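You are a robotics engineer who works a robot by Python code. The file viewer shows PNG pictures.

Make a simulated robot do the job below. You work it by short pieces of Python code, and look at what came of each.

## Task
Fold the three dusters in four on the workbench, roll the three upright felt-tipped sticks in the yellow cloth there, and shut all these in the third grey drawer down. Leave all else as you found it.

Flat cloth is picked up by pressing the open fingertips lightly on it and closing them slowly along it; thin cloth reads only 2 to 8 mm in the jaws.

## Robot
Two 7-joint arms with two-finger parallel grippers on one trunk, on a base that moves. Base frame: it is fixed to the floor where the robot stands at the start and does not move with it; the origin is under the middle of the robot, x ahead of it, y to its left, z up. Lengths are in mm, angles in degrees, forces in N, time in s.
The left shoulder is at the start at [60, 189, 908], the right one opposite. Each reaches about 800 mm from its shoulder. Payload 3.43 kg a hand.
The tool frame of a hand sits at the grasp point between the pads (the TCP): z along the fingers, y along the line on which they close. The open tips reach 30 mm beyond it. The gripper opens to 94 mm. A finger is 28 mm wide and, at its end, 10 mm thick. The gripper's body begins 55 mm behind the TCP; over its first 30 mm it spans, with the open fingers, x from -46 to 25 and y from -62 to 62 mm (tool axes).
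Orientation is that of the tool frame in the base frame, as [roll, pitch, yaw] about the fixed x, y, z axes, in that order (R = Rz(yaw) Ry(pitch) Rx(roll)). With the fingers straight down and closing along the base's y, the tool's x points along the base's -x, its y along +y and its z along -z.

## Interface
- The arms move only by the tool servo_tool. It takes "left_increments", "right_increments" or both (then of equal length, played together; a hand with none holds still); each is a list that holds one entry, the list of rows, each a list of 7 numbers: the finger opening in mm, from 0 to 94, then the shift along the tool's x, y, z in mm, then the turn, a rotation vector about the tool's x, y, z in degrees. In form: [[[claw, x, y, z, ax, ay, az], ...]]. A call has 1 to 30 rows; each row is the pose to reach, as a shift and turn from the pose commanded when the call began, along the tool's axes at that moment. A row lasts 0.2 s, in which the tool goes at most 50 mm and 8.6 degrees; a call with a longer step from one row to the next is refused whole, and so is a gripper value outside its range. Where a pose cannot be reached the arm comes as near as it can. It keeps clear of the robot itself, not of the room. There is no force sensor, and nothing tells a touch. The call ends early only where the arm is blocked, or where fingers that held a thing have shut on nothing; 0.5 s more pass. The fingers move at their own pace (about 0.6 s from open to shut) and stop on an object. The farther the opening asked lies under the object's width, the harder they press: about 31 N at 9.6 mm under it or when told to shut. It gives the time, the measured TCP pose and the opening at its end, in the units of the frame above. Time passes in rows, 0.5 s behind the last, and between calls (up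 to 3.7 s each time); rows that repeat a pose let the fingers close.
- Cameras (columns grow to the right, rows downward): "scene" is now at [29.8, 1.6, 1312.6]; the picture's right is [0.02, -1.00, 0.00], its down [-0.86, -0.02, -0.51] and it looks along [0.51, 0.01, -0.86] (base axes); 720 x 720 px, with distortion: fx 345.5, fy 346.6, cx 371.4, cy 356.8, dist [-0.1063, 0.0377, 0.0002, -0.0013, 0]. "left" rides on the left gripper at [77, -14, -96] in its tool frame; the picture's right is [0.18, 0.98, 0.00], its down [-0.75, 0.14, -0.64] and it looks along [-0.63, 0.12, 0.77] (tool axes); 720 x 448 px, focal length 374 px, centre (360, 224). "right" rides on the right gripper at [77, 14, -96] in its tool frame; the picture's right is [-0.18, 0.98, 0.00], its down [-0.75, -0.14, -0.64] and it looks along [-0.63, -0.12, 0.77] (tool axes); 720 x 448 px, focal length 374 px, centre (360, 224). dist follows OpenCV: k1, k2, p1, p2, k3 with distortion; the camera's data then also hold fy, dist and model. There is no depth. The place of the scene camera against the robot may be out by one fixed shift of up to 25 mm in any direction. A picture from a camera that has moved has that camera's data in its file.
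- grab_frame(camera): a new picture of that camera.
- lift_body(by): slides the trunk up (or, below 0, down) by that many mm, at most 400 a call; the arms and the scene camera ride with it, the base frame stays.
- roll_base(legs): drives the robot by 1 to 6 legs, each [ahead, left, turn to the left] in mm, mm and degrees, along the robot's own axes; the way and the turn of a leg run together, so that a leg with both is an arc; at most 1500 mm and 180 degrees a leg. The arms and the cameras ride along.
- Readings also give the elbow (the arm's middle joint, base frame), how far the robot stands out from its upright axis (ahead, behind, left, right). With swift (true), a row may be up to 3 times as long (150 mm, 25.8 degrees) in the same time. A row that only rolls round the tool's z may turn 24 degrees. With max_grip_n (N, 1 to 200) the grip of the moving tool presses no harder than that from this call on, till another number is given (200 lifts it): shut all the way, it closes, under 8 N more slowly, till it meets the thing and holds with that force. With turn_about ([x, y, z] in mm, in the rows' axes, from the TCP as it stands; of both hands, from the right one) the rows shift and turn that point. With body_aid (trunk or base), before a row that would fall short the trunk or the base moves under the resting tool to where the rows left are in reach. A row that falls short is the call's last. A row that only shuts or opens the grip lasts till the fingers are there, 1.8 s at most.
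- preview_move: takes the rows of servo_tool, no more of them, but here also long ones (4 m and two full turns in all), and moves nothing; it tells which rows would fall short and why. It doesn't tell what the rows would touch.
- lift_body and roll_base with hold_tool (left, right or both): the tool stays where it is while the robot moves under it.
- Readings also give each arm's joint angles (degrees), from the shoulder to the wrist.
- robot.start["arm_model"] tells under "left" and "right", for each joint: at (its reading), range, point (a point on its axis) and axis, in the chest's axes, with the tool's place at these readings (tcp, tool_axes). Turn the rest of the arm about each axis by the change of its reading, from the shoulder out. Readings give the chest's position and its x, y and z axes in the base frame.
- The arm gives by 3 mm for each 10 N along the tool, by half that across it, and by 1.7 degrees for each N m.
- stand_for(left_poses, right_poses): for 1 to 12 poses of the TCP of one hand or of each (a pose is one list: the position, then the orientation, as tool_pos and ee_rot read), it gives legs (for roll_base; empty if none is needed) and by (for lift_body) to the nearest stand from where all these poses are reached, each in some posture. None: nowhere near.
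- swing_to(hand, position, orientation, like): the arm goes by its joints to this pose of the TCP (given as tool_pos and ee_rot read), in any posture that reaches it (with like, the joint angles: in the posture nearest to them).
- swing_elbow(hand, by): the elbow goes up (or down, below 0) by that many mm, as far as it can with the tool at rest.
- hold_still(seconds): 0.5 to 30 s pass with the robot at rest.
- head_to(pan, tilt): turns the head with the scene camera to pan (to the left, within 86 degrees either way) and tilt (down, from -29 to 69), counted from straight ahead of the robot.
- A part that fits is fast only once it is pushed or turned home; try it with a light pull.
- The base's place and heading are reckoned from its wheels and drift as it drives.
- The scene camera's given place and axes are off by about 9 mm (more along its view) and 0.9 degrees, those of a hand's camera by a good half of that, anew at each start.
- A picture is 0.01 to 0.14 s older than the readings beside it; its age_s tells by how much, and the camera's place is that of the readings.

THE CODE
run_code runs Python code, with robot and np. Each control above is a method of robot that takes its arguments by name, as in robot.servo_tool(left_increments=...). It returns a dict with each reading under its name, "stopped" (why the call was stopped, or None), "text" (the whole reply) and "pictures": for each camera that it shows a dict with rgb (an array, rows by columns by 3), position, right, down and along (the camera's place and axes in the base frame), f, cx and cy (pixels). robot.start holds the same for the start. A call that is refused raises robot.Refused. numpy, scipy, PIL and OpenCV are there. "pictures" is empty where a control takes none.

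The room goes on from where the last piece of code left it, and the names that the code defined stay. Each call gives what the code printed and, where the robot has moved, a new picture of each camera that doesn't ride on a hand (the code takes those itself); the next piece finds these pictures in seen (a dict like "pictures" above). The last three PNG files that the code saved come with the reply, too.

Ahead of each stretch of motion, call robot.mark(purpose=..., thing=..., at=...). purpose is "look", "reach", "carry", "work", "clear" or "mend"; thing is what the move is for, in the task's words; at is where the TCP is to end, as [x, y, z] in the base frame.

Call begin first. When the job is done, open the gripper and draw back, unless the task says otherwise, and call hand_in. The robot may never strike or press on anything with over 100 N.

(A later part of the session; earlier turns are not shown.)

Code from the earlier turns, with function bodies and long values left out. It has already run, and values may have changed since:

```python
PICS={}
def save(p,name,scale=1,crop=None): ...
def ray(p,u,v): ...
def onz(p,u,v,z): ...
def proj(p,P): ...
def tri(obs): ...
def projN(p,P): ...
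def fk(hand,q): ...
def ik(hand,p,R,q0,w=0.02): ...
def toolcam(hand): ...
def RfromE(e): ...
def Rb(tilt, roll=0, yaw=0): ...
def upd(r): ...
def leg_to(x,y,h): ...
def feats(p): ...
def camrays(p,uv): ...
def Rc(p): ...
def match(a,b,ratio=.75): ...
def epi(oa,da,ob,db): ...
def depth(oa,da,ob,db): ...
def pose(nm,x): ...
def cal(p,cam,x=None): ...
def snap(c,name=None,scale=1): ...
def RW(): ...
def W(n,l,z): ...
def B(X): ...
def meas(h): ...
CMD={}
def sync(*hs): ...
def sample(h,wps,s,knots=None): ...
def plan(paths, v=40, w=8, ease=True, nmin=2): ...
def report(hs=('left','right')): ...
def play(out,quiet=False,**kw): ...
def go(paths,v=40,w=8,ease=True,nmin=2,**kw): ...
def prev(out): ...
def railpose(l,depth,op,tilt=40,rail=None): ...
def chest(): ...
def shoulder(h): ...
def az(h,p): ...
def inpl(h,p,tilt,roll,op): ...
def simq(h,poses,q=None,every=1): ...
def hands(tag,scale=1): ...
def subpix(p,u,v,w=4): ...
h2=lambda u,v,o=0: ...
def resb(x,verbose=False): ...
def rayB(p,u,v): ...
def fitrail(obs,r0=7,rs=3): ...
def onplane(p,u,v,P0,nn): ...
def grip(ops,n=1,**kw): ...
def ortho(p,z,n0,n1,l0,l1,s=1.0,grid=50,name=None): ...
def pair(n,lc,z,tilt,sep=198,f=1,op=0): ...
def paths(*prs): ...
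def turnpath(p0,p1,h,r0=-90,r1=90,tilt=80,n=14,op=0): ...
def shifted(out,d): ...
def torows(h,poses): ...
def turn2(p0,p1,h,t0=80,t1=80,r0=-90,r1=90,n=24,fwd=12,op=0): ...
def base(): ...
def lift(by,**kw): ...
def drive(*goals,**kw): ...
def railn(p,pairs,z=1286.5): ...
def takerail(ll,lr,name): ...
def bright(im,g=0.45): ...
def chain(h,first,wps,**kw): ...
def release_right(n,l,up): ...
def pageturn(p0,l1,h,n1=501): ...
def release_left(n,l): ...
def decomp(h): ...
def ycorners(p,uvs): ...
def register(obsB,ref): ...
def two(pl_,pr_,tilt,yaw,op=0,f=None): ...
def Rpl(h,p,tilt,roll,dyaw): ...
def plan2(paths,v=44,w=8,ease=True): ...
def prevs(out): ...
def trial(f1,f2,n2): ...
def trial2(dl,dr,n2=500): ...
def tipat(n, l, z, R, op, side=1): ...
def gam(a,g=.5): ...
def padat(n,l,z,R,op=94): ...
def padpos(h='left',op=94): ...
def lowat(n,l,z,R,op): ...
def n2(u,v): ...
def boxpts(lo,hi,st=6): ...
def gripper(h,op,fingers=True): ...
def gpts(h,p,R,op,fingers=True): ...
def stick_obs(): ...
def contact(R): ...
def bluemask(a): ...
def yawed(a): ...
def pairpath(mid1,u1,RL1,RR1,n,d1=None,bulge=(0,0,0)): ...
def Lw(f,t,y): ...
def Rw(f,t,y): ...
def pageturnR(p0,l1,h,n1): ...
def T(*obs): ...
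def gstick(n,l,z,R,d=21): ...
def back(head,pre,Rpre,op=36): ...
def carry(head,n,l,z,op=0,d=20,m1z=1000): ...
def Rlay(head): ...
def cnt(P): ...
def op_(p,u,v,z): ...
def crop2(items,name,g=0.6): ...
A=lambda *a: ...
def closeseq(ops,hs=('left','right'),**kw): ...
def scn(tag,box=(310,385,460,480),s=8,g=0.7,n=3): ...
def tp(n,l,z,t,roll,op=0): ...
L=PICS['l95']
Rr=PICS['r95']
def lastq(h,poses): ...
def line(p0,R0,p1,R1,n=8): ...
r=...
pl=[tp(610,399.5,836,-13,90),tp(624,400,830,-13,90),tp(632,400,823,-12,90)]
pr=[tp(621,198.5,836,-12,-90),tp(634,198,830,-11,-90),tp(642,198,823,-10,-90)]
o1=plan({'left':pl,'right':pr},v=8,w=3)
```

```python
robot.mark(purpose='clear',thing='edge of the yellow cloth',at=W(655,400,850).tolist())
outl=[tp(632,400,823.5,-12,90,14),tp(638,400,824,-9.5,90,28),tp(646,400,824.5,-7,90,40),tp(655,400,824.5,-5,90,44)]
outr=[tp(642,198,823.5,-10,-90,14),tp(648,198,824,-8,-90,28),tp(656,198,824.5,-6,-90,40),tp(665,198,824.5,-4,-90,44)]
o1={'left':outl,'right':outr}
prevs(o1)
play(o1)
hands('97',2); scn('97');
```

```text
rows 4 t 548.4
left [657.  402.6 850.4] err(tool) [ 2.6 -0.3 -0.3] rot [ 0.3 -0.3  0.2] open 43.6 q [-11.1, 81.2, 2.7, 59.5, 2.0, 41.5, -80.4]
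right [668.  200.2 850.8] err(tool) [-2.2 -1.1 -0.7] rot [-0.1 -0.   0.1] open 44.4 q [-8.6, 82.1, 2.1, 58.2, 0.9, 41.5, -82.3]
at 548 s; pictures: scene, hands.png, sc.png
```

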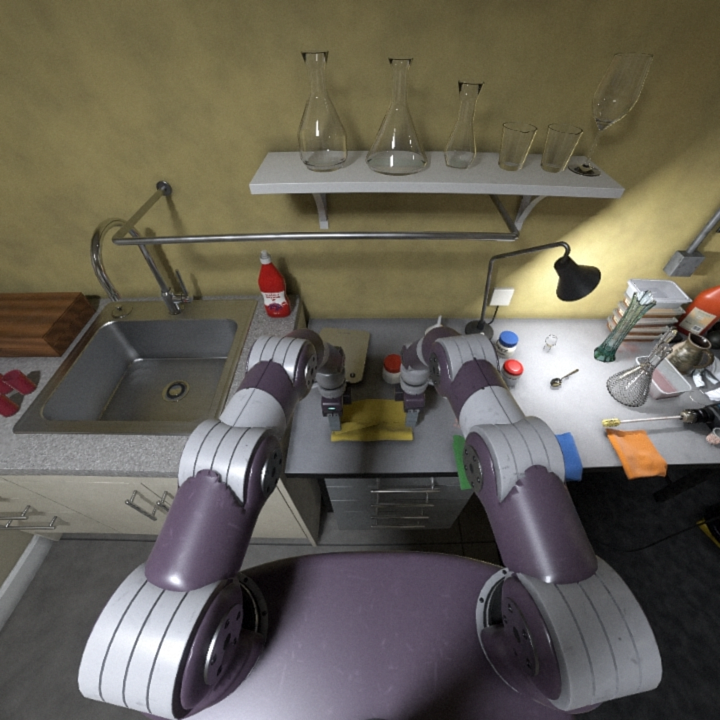

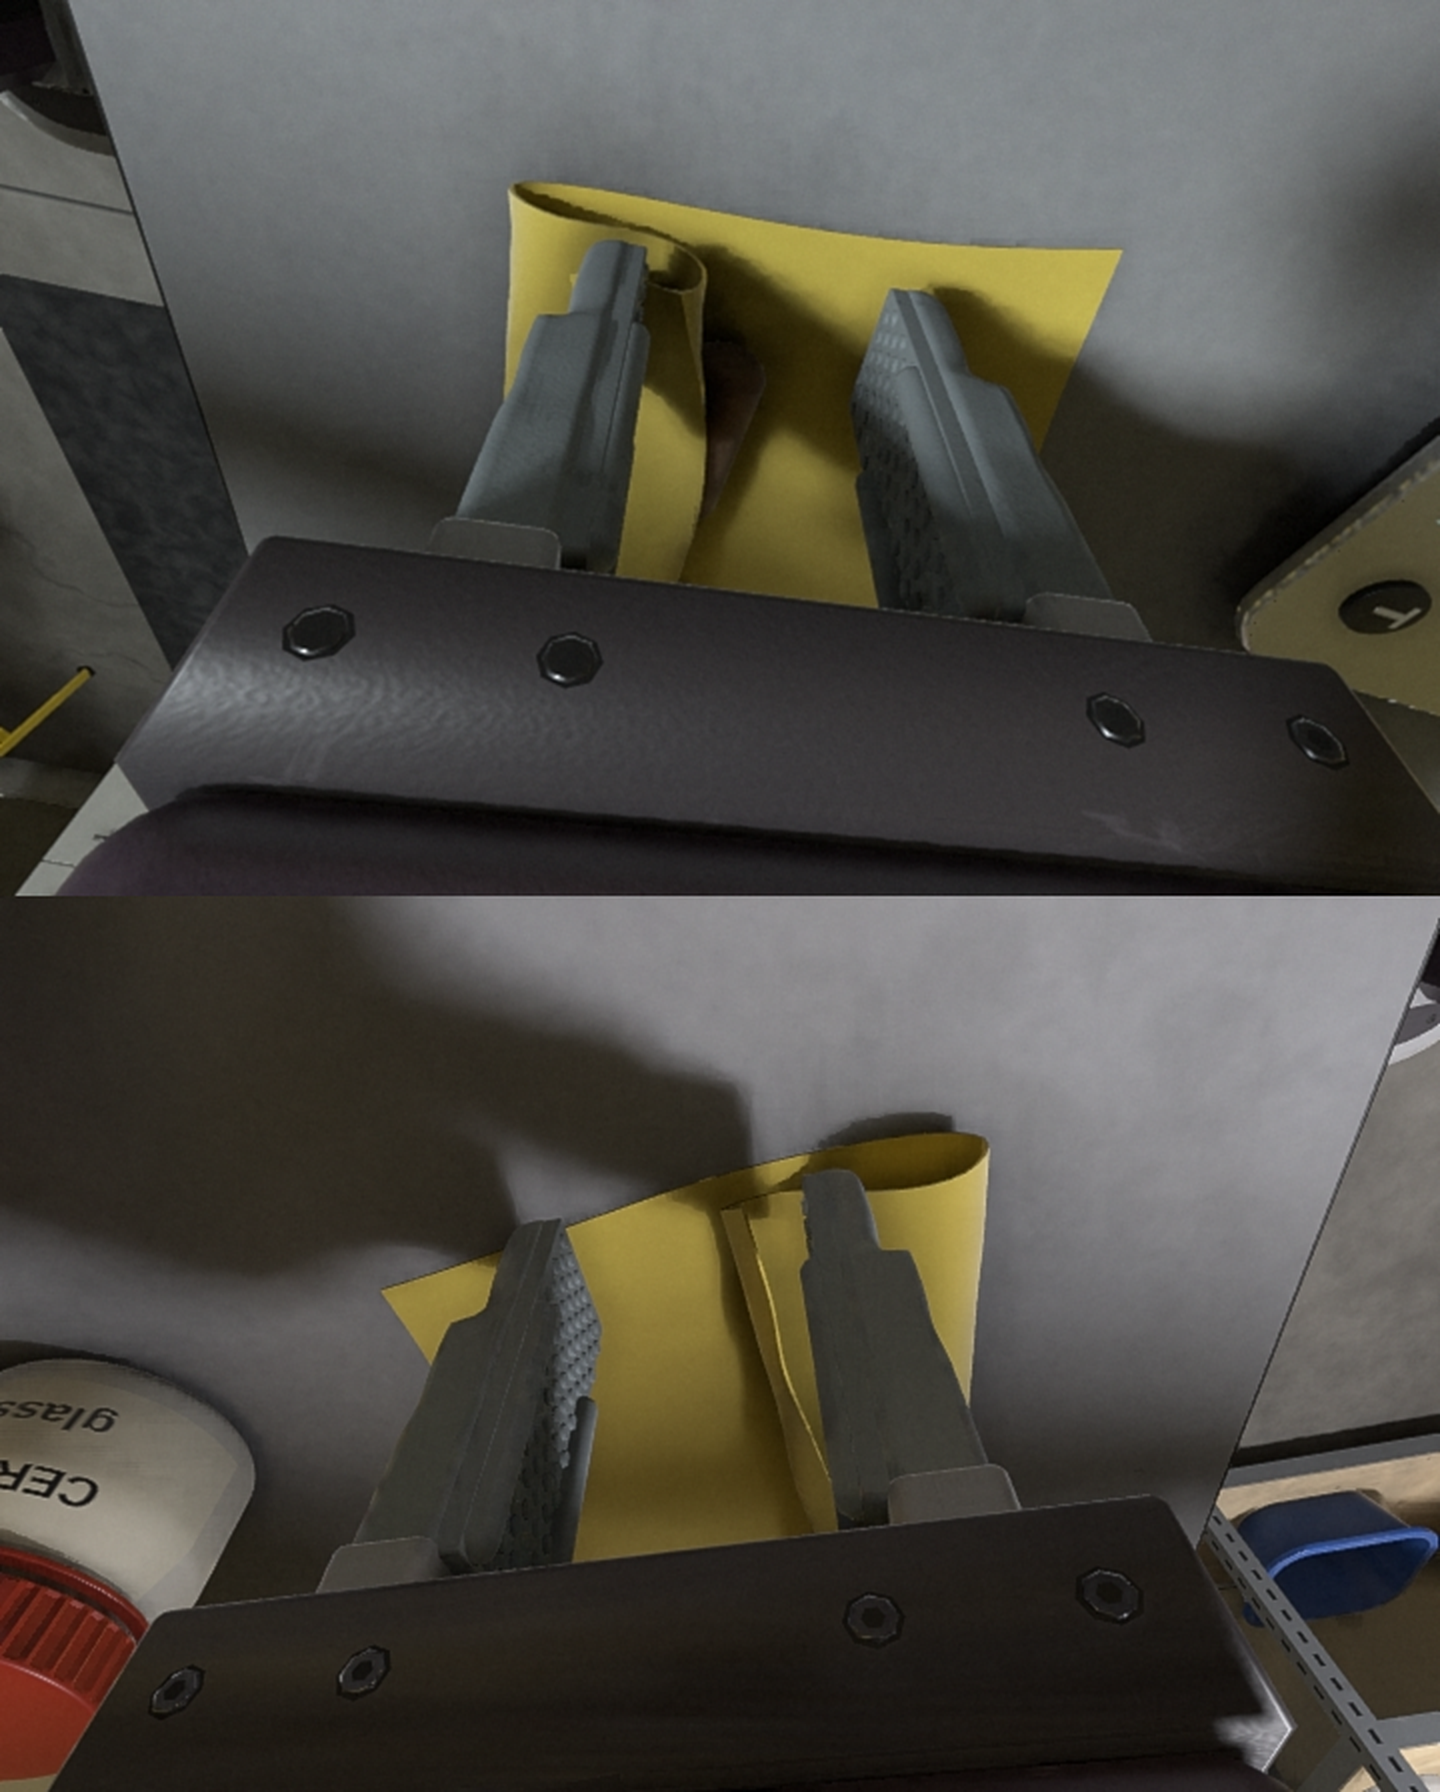

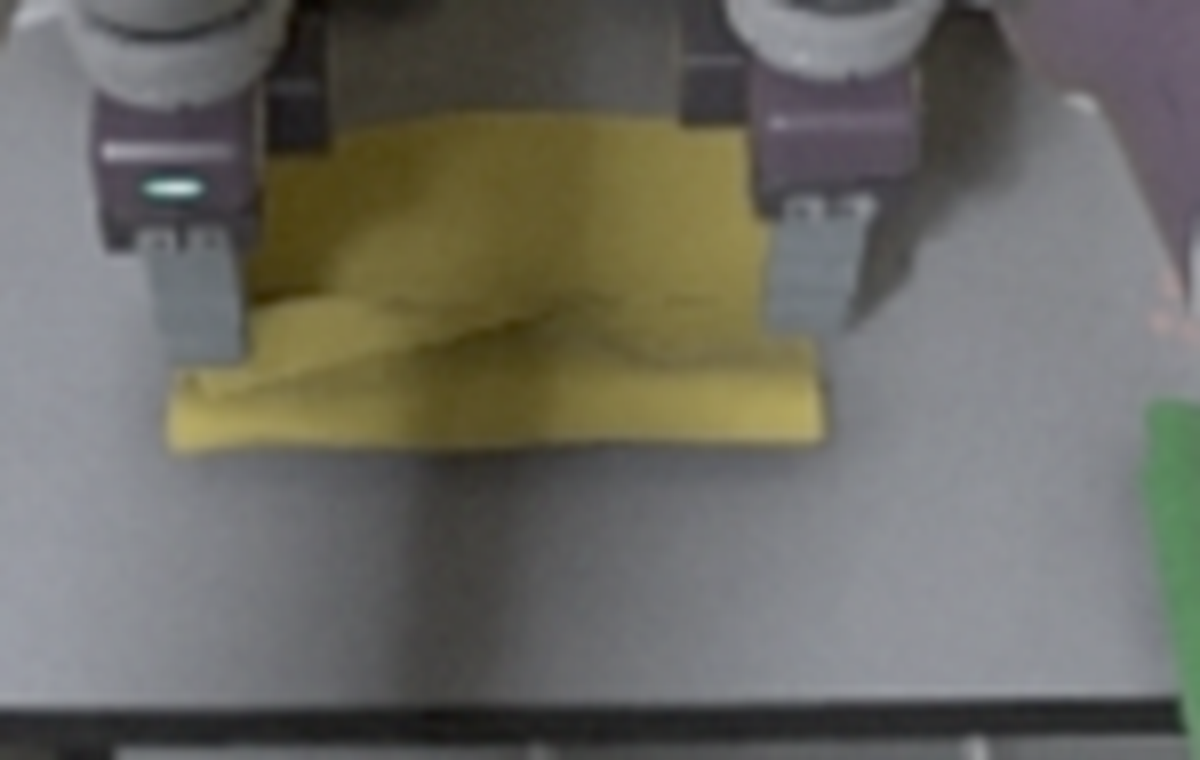

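```python
L=PICS['l97'];Rr=PICS['r97']
crop2([(L,(230,70,470,310),4),(Rr,(300,90,540,330),4)],'c.png')
print('L rear',np.round(op_(L,255,97,812),1),'hem fold',[np.round(op_(L,352,140,z),1) for z in (812,818)],'hem corner',np.round(op_(L,285,137,820),1))
print('brown head',np.round(op_(L,361,184,813),1),np.round(op_(L,382,186,813),1),np.round(op_(L,354,255,813),1))
print('hem fold along',[np.round(op_(L,u,v,820),1) for u,v in [(352,200),(350,250),(341,290)]])
print('far corner',np.round(op_(L,561,125,805),1))
print('R rear',np.round(op_(Rr,494,127,812),1),'end',[np.round(op_(Rr,u,v,809),1) for u,v in [(361,157),(385,240),(405,315)]])
print('far corner',np.round(op_(Rr,191,197,805),1))
```

```text
L rear [603.  414.7 812. ] hem fold [array([642.9, 405.3, 812. ]), array([643.1, 408.4, 818. ])] hem corner [617.3 404.8 820. ]
brown head [650.2 385.9 813. ] [659.3 387.1 813. ] [654.2 342.3 813. ]
hem fold along [array([647.7, 381.5, 820. ]), array([651.5, 352. , 820. ]), array([651.4, 321.7, 820. ])]
far corner [722.  426.5 805. ]
R rear [603.4 197.6 812. ] end [array([658.9, 200.3, 809. ]), array([655.9, 250.5, 809. ]), array([652.9, 316.8, 809. ])]
far corner [738.4 204.8 805. ]
at 548 s; pictures: c.png
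```

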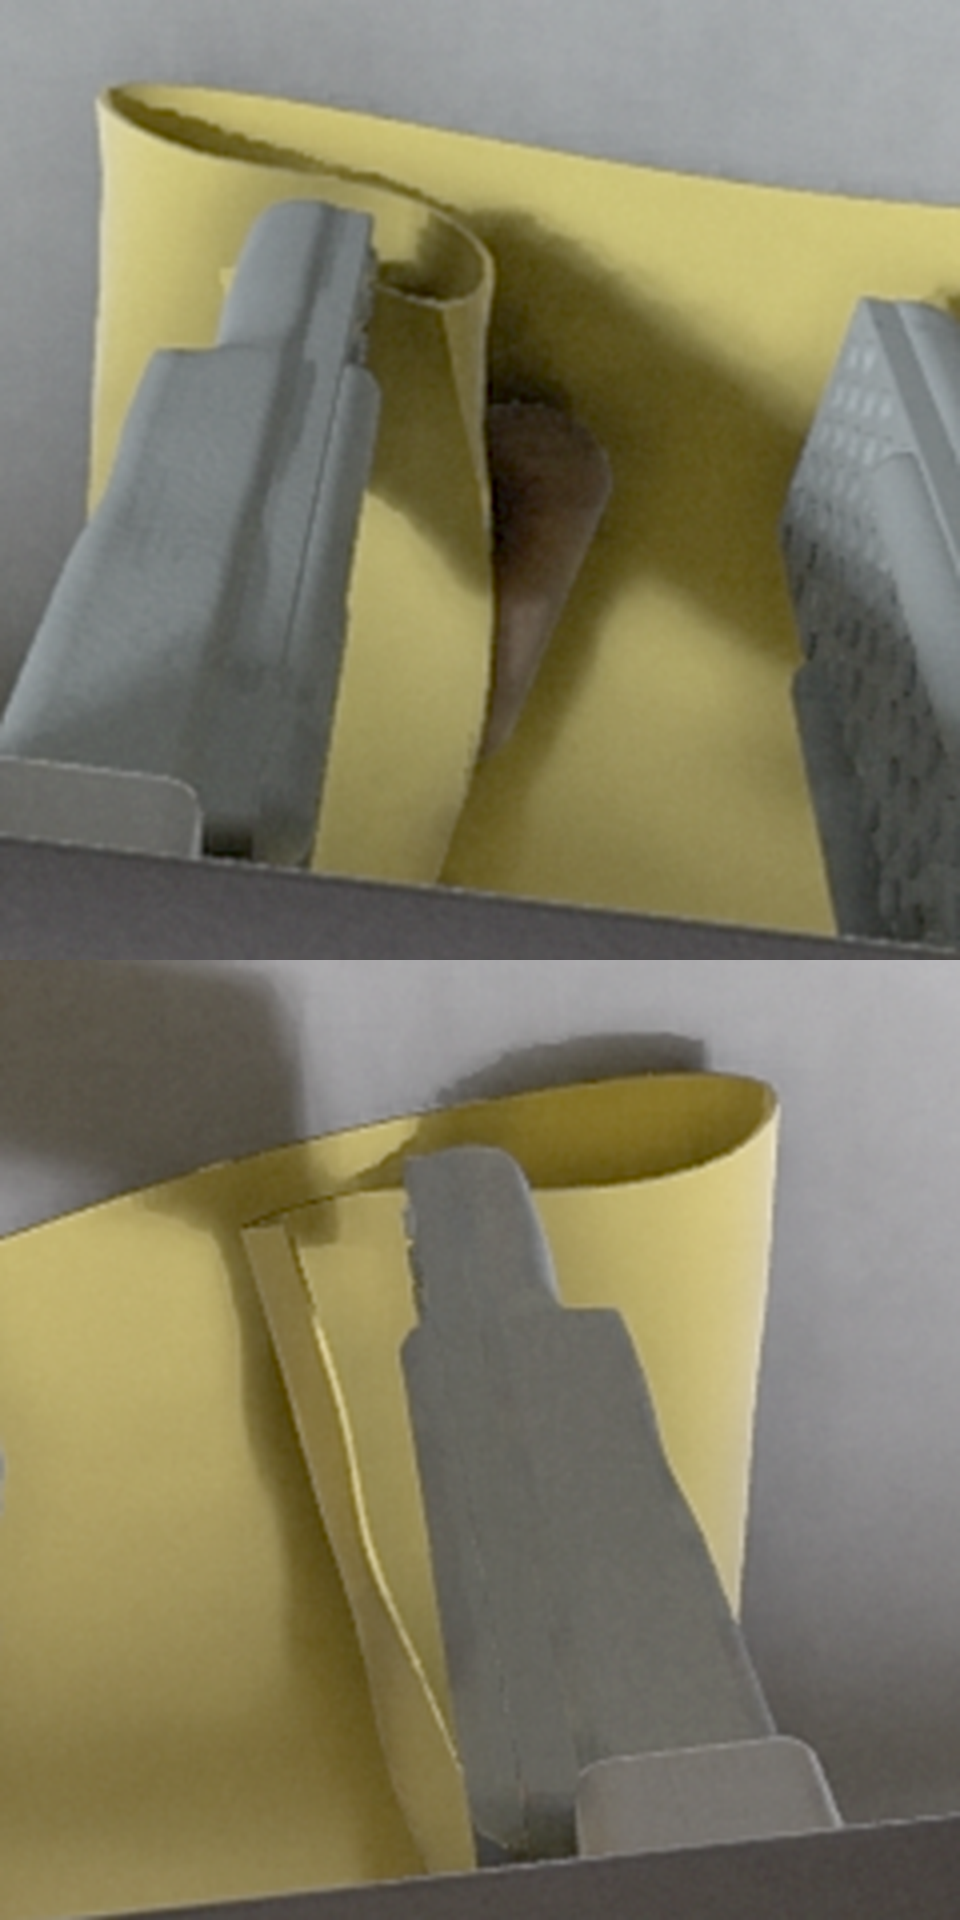

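```python
L=PICS['l82']
for z in (150,250,330):
    print(z,'base front',[np.round(op_(L,u,v,z)) for u,v in [(219,20),(217,60),(205,100),(170,115)]])
s=PICS['s82']
print('counter top edge',[np.round(op_(s,u,v,960)) for u,v in [(100,473),(262,476)]])
print('cabinet foot',[np.round(op_(s,u,v,0)) for u,v in [(315,545),(60,540)]],[np.round(op_(s,u,v,100)) for u,v in [(315,545)]])
def fartip(n,l,z,t,roll,op):
    a=np.radians(t); zz=A(np.sin(a),0,-np.cos(a)); yy=A(np.cos(a),0,np.sin(a))
    return (A(n,l,z-0.6)-26.7*zz-op/2*yy,Rb(t,roll),op)
pl=[(A(652,398,860),Rb(-6,90),56),fartip(672,372,826,-10,90,76),fartip(669,366,809,-11,90,76)]
pr=[(A(666,196,862),Rb(-3,-90),56),(A(650,170,868),Rb(0,-90),80),(A(635,150,868),Rb(0,-90),94)]
o1=plan({'left':pl,'right':pr},v=16,w=4)
print(pl); prevs(o1)
```

```text
150 base front [array([339., 274., 150.]), array([330., 200., 150.]), array([300., 112., 150.]), array([223.,  66., 150.])]
250 base front [array([361., 300., 250.]), array([353., 235., 250.]), array([327., 158., 250.]), array([260., 118., 250.])]
330 base front [array([378., 321., 330.]), array([372., 264., 330.]), array([348., 195., 330.]), array([289., 160., 330.])]
counter top edge [array([446., 895., 960.]), array([444., 538., 960.])]
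cabinet foot [array([516., 557.,   0.]), array([ 525., 1729.,    0.])] [array([494., 543., 100.])]
[(array([652., 398., 860.]), array([[-0. ,  1. , -0.1],
       [ 1. ,  0. ,  0. ],
       [ 0. , -0.1, -1. ]]), 56), (array([639.2, 372. , 858.3]), array([[-0. ,  1. , -0.2],
       [ 1. ,  0. ,  0. ],
       [ 0. , -0.2, -1. ]]), 76), (array([636.8, 366. , 841.9]), array([[-0. ,  1. , -0.2],
       [ 1. ,  0. ,  0. ],
       [ 0. , -0.2, -1. ]]), 76)]
at 548 s; pictures: scene
```

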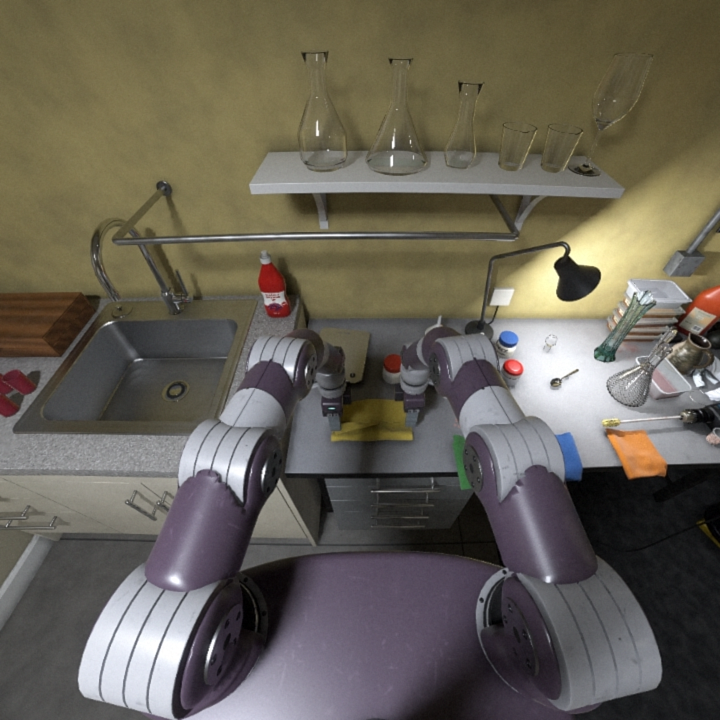

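```python
robot.mark(purpose='work',thing='draw the brown stick back to the others under the yellow cloth',at=W(*pl[-1][0]).tolist())
play(o1)
hands('98',2); scn('98');
```

```text
rows 7 t 550.2
left [635.8 367.8 842.9] err(tool) [ 1.8 -1.2 -0.8] rot [0.3 0.  0.2] open 74.8 q [-15.0, 85.5, 1.0, 54.6, 3.8, 49.8, -77.7]
right [636.2 152.2 868.8] err(tool) [-2.2 -1.2 -0.8] rot [ 0.  -0.2  0.1] open 91.2 q [-3.5, 68.5, 9.8, 75.7, 0.3, 25.9, -87.1]
at 550 s; pictures: scene, hands.png, sc.png
```

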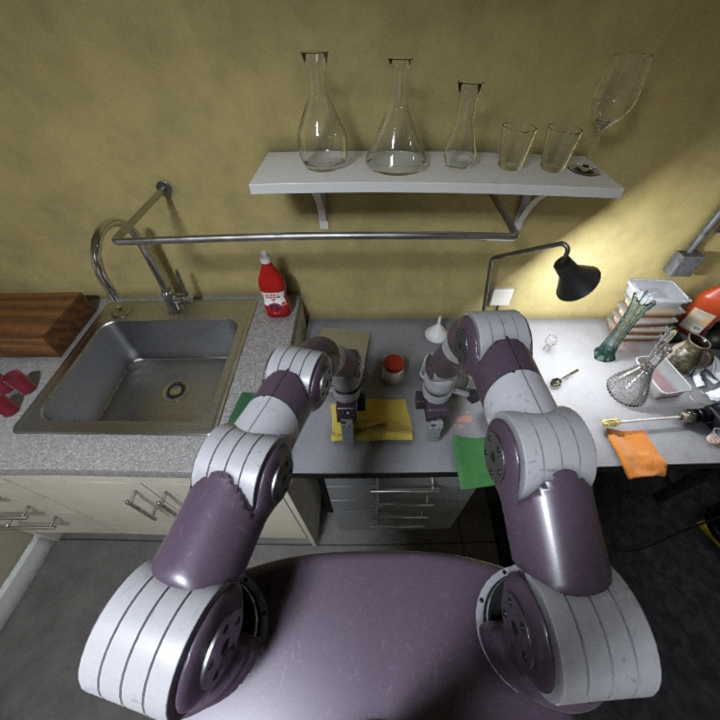

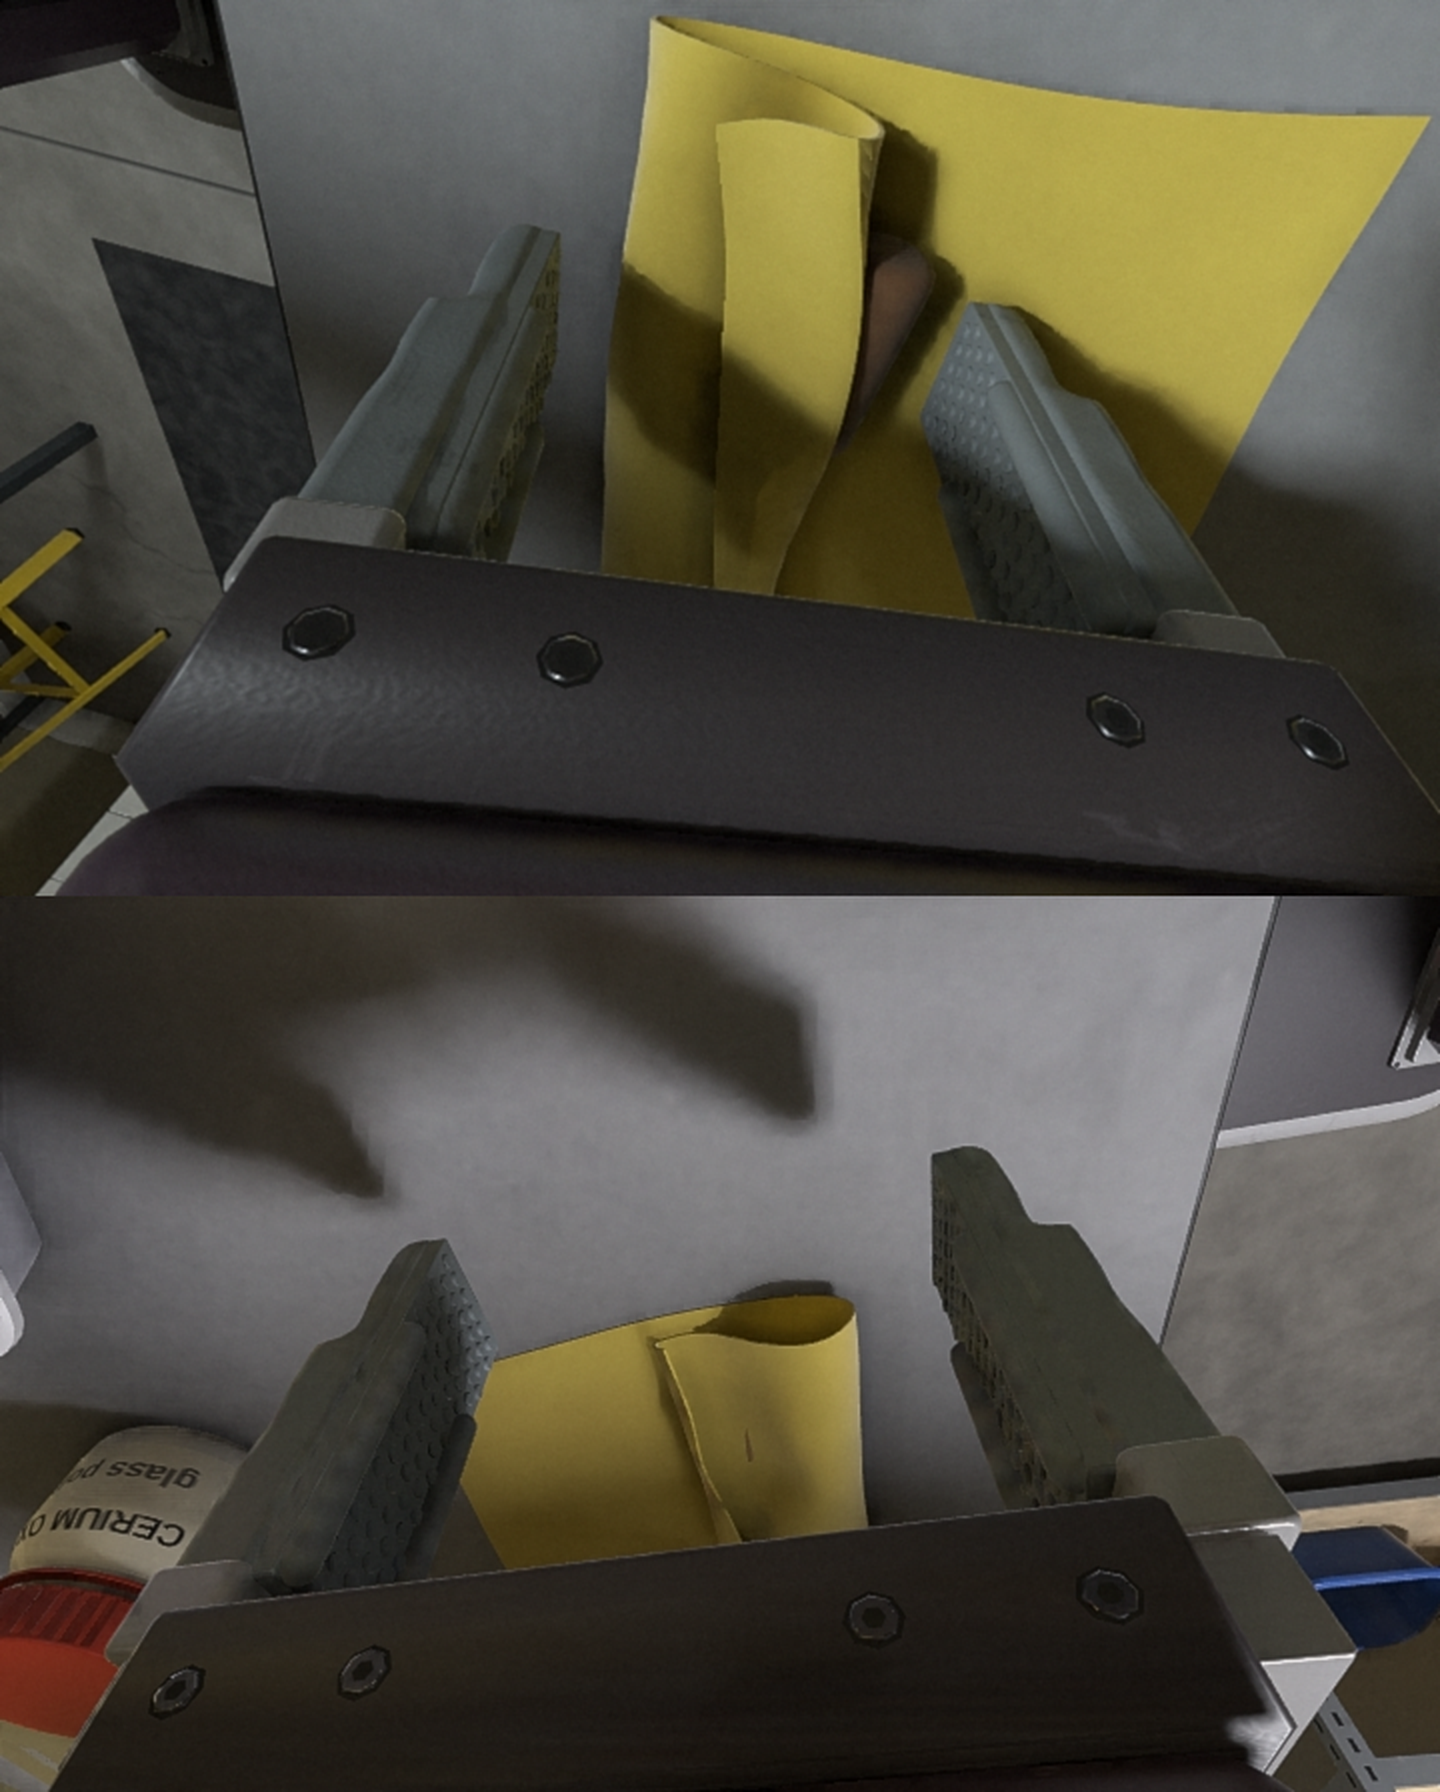

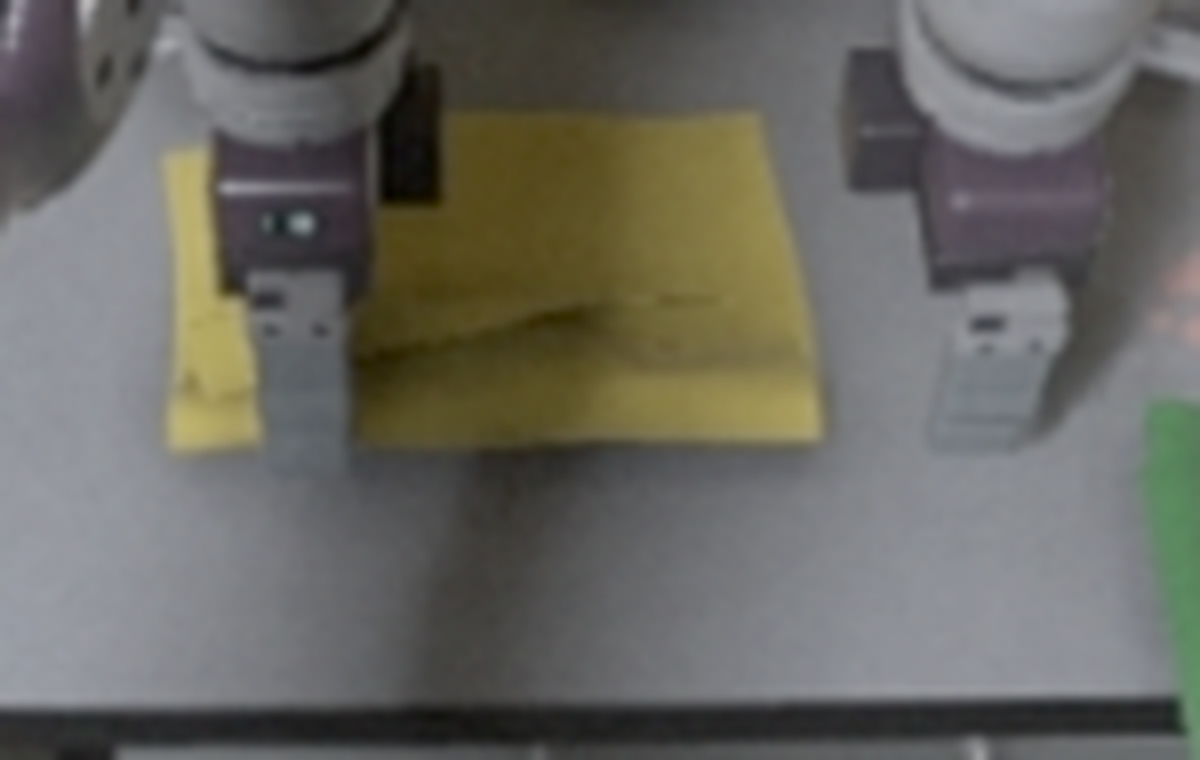

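```python
pl=[fartip(660,366,808.5,-13,90,76),fartip(641,366,808.5,-17,90,76)]
o1=plan({'left':pl},v=6,w=3,ease=False)
prevs(o1)
play(o1)
hands('99',2)
```

```text
rows 5 t 551.4
left [611.6 367.7 845.1] err(tool) [ 1.7 -1.  -0.3] rot [ 0.  -0.1  0.3] open 74.8 q [-15.1, 84.9, 1.6, 55.9, 5.6, 54.0, -78.8]
at 552 s; pictures: scene, hands.png
```

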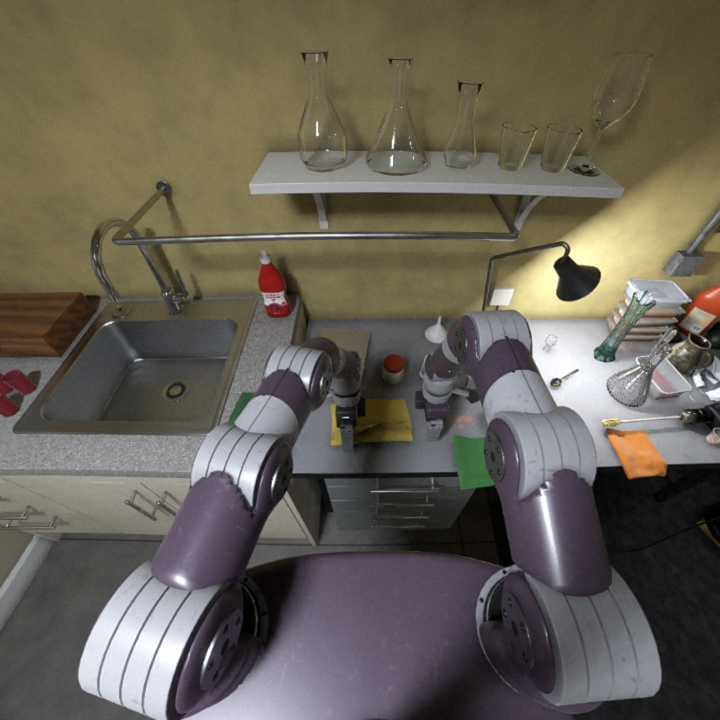

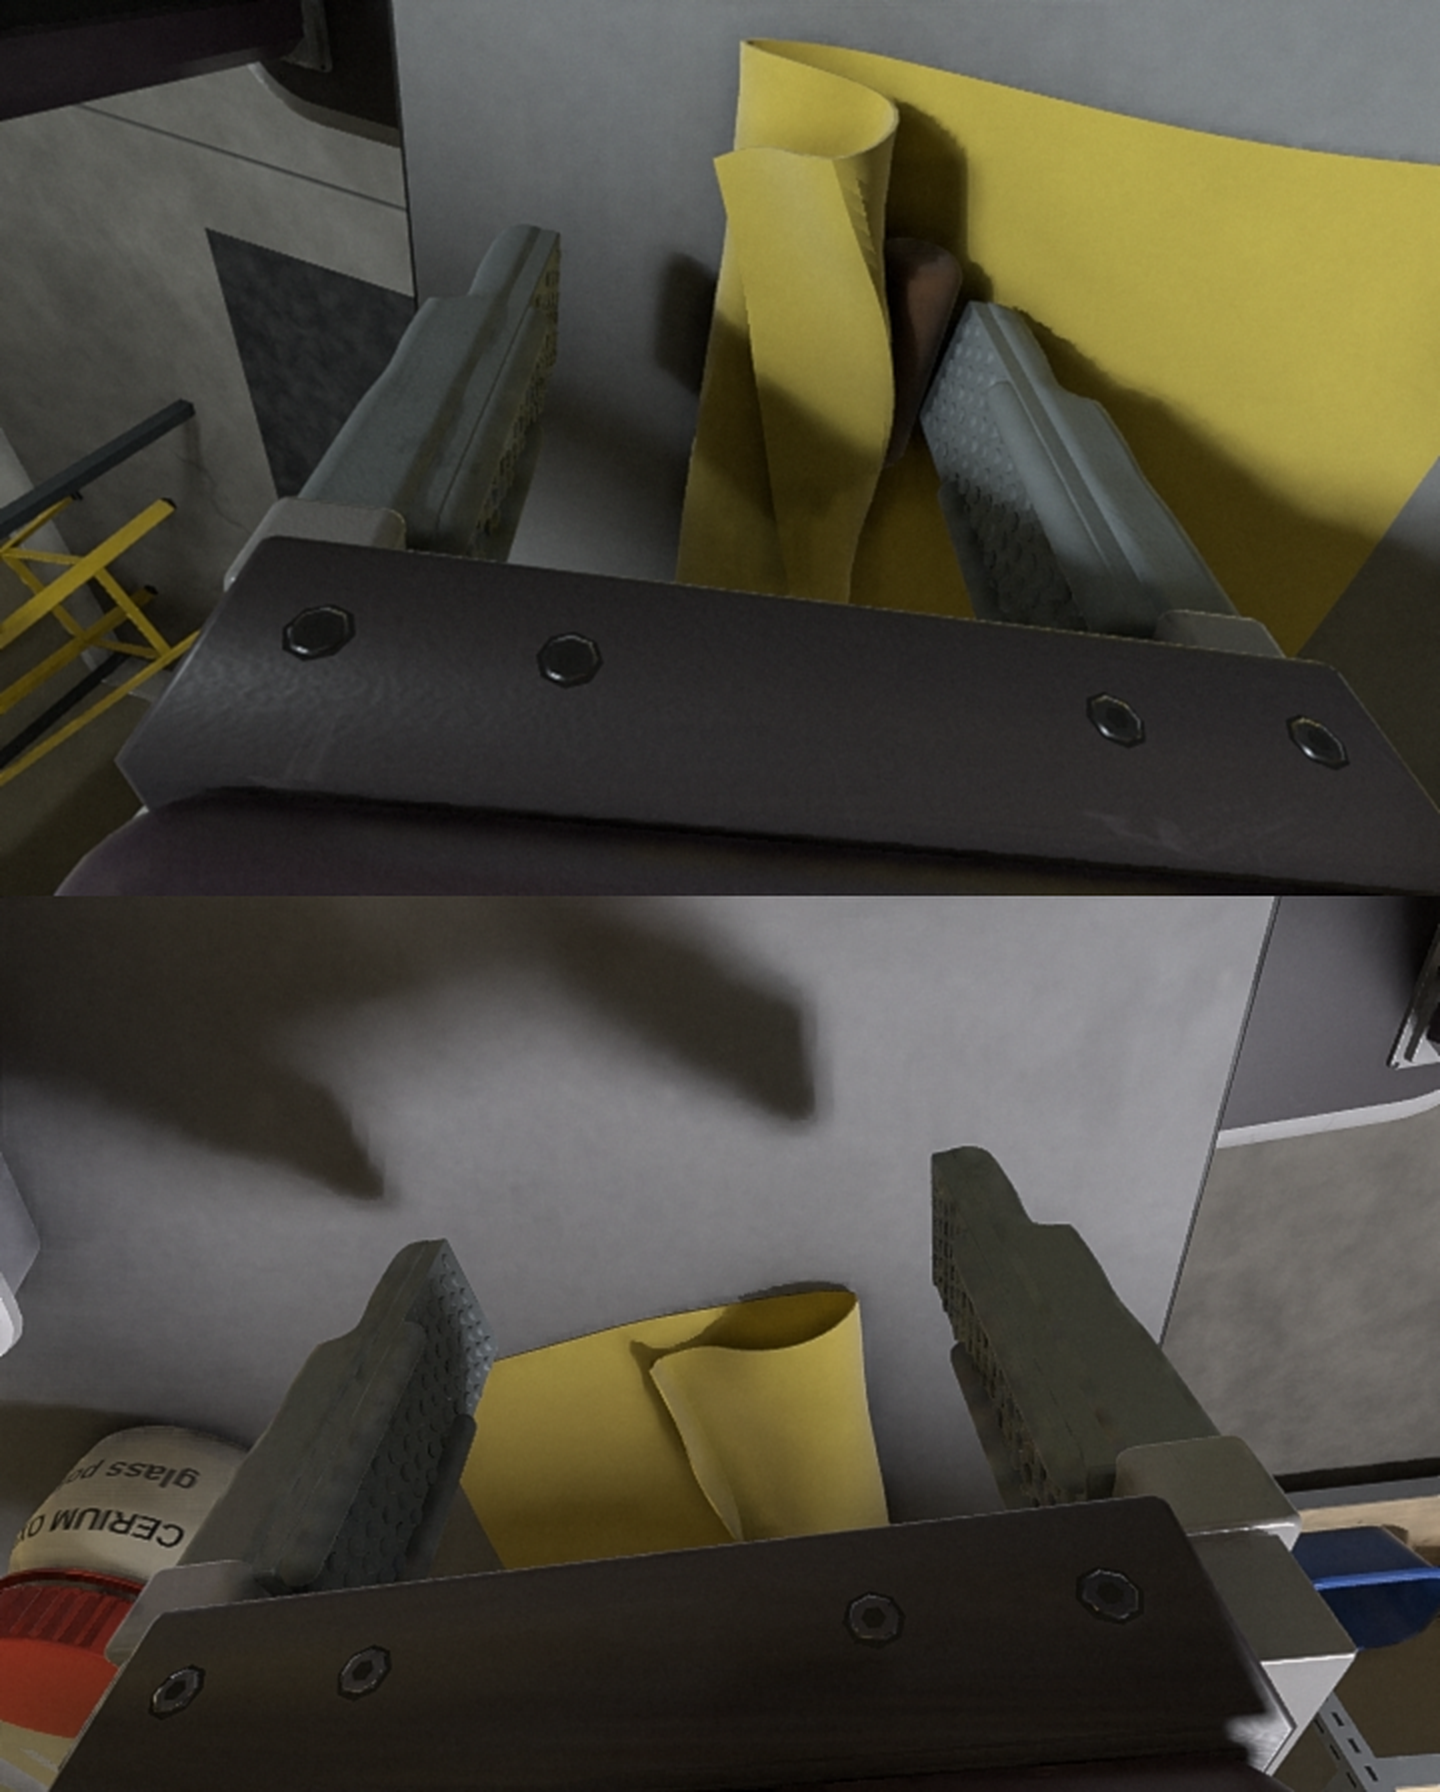

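```python
L=PICS['l99'];Rr=PICS['r99']; s=scn('99')
crop2([(L,(300,0,560,310),3),(Rr,(270,170,480,340),4)],'c.png')
print('rear',np.round(op_(L,371,22,808),1),[np.round(op_(L,u,v,812),1) for u,v in [(355,160),(345,230),(338,290)]])
print('corner',[np.round(op_(L,357,80,z),1) for z in (820,826,832,838)])
print('fold',[np.round(op_(L,448,58,z),1) for z in (812,818,824)],[np.round(op_(L,u,v,826),1) for u,v in [(442,150),(446,200),(425,295)]])
print('head',np.round(op_(L,456,135,813),1),np.round(op_(L,480,136,813),1),np.round(op_(L,447,230,813),1))
print('free edge',[np.round(op_(L,u,v,828),1) for u,v in [(372,150),(385,230),(394,295)]])
print('R rear',np.round(op_(Rr,429,200,810),1),'end',[np.round(op_(Rr,u,v,816),1) for u,v in [(326,237),(342,285),(366,320)]])
```

```text
rear [588.9 413.5 808. ] [array([593.3, 362.8, 812. ]), array([594.9, 324.3, 812. ]), array([597.6, 280.7, 812. ])]
corner [array([590.6, 397.7, 820. ]), array([592.2, 399.8, 826. ]), array([593.8, 402. , 832. ]), array([595.4, 404.1, 838. ])]
fold [array([617.5, 410. , 812. ]), array([617.8, 411.5, 818. ]), array([618.1, 412.9, 824. ])] [array([625.5, 385.2, 826. ]), array([632.9, 366.9, 826. ]), array([640. , 315.6, 826. ])]
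head [628.6 386.2 813. ] [636.6 388.4 813. ] [639.  344.5 813. ]
free edge [array([602.3, 378.4, 828. ]), array([614.6, 345.6, 828. ]), array([626.9, 310.7, 828. ])]
R rear [601.6 194.5 810. ] end [array([659.2, 204.1, 816. ]), array([659.4, 245.2, 816. ]), array([651.4, 284.2, 816. ])]
at 552 s; pictures: sc.png, c.png
```

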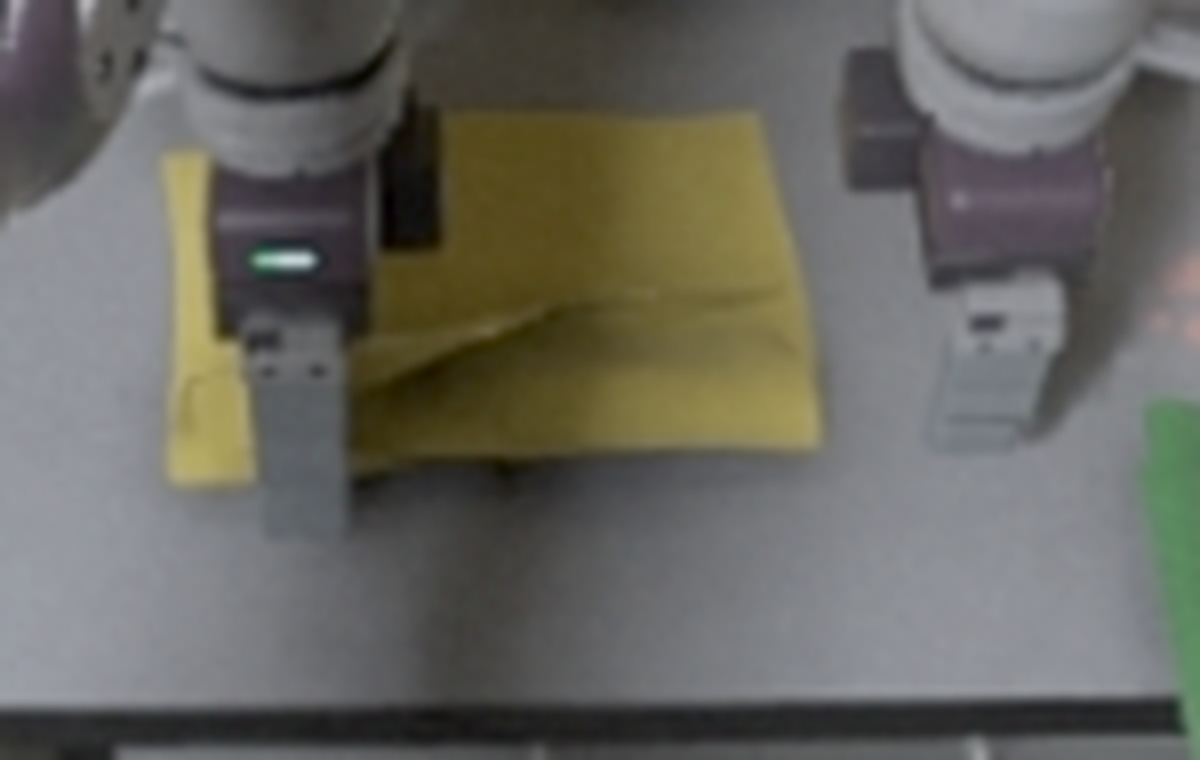

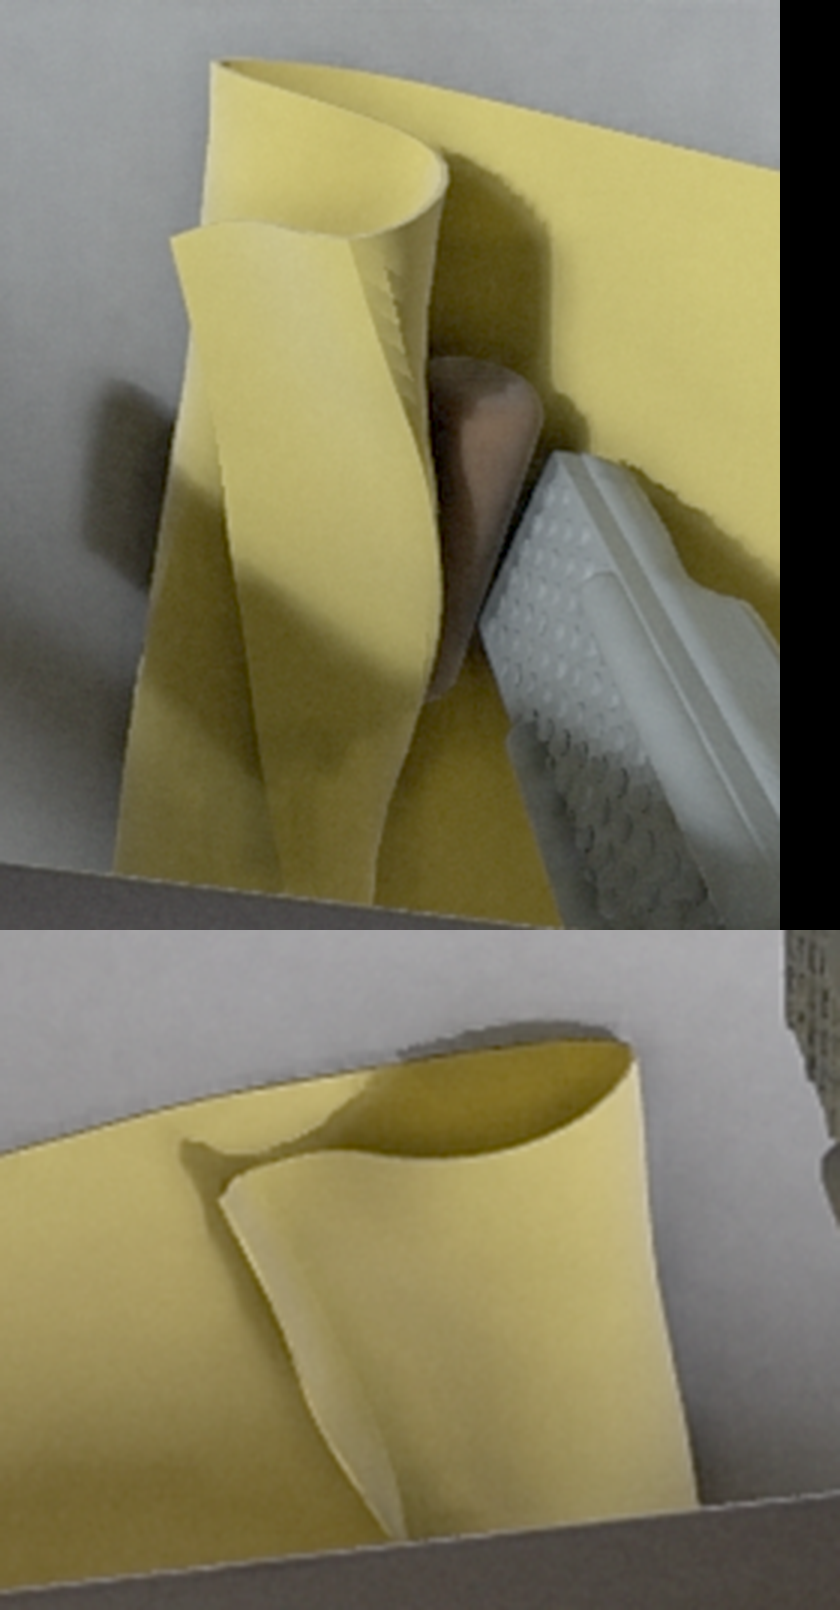

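```python
def neartip(n,l,z,t,roll,op):
    a=np.radians(t); zz=A(np.sin(a),0,-np.cos(a)); yy=A(np.cos(a),0,np.sin(a))
    return (A(n,l,z-0.6)-26.7*zz+op/2*yy,Rb(t,roll),op)
pl=[neartip(580,374,829,-10,90,76),neartip(605,378,827,-4,90,68),neartip(640,378,827,0,90,56)]
o1=plan({'left':pl},v=10,w=4,ease=False)
prevs(o1)
robot.mark(purpose='work',thing='wipe the edge of the yellow cloth over the sticks',at=W(*pl[-1][0]).tolist())
play(o1)
hands('100',2)
```

```text
rows 7 t 553.5
left [667.4 380.3 853.2] err(tool) [ 2.3 -0.6 -0.1] rot [0.2 0.  0.2] open 55.6 q [-13.8, 79.3, 4.6, 60.2, 0.1, 35.9, -76.2]
at 553 s; pictures: scene, hands.png
```

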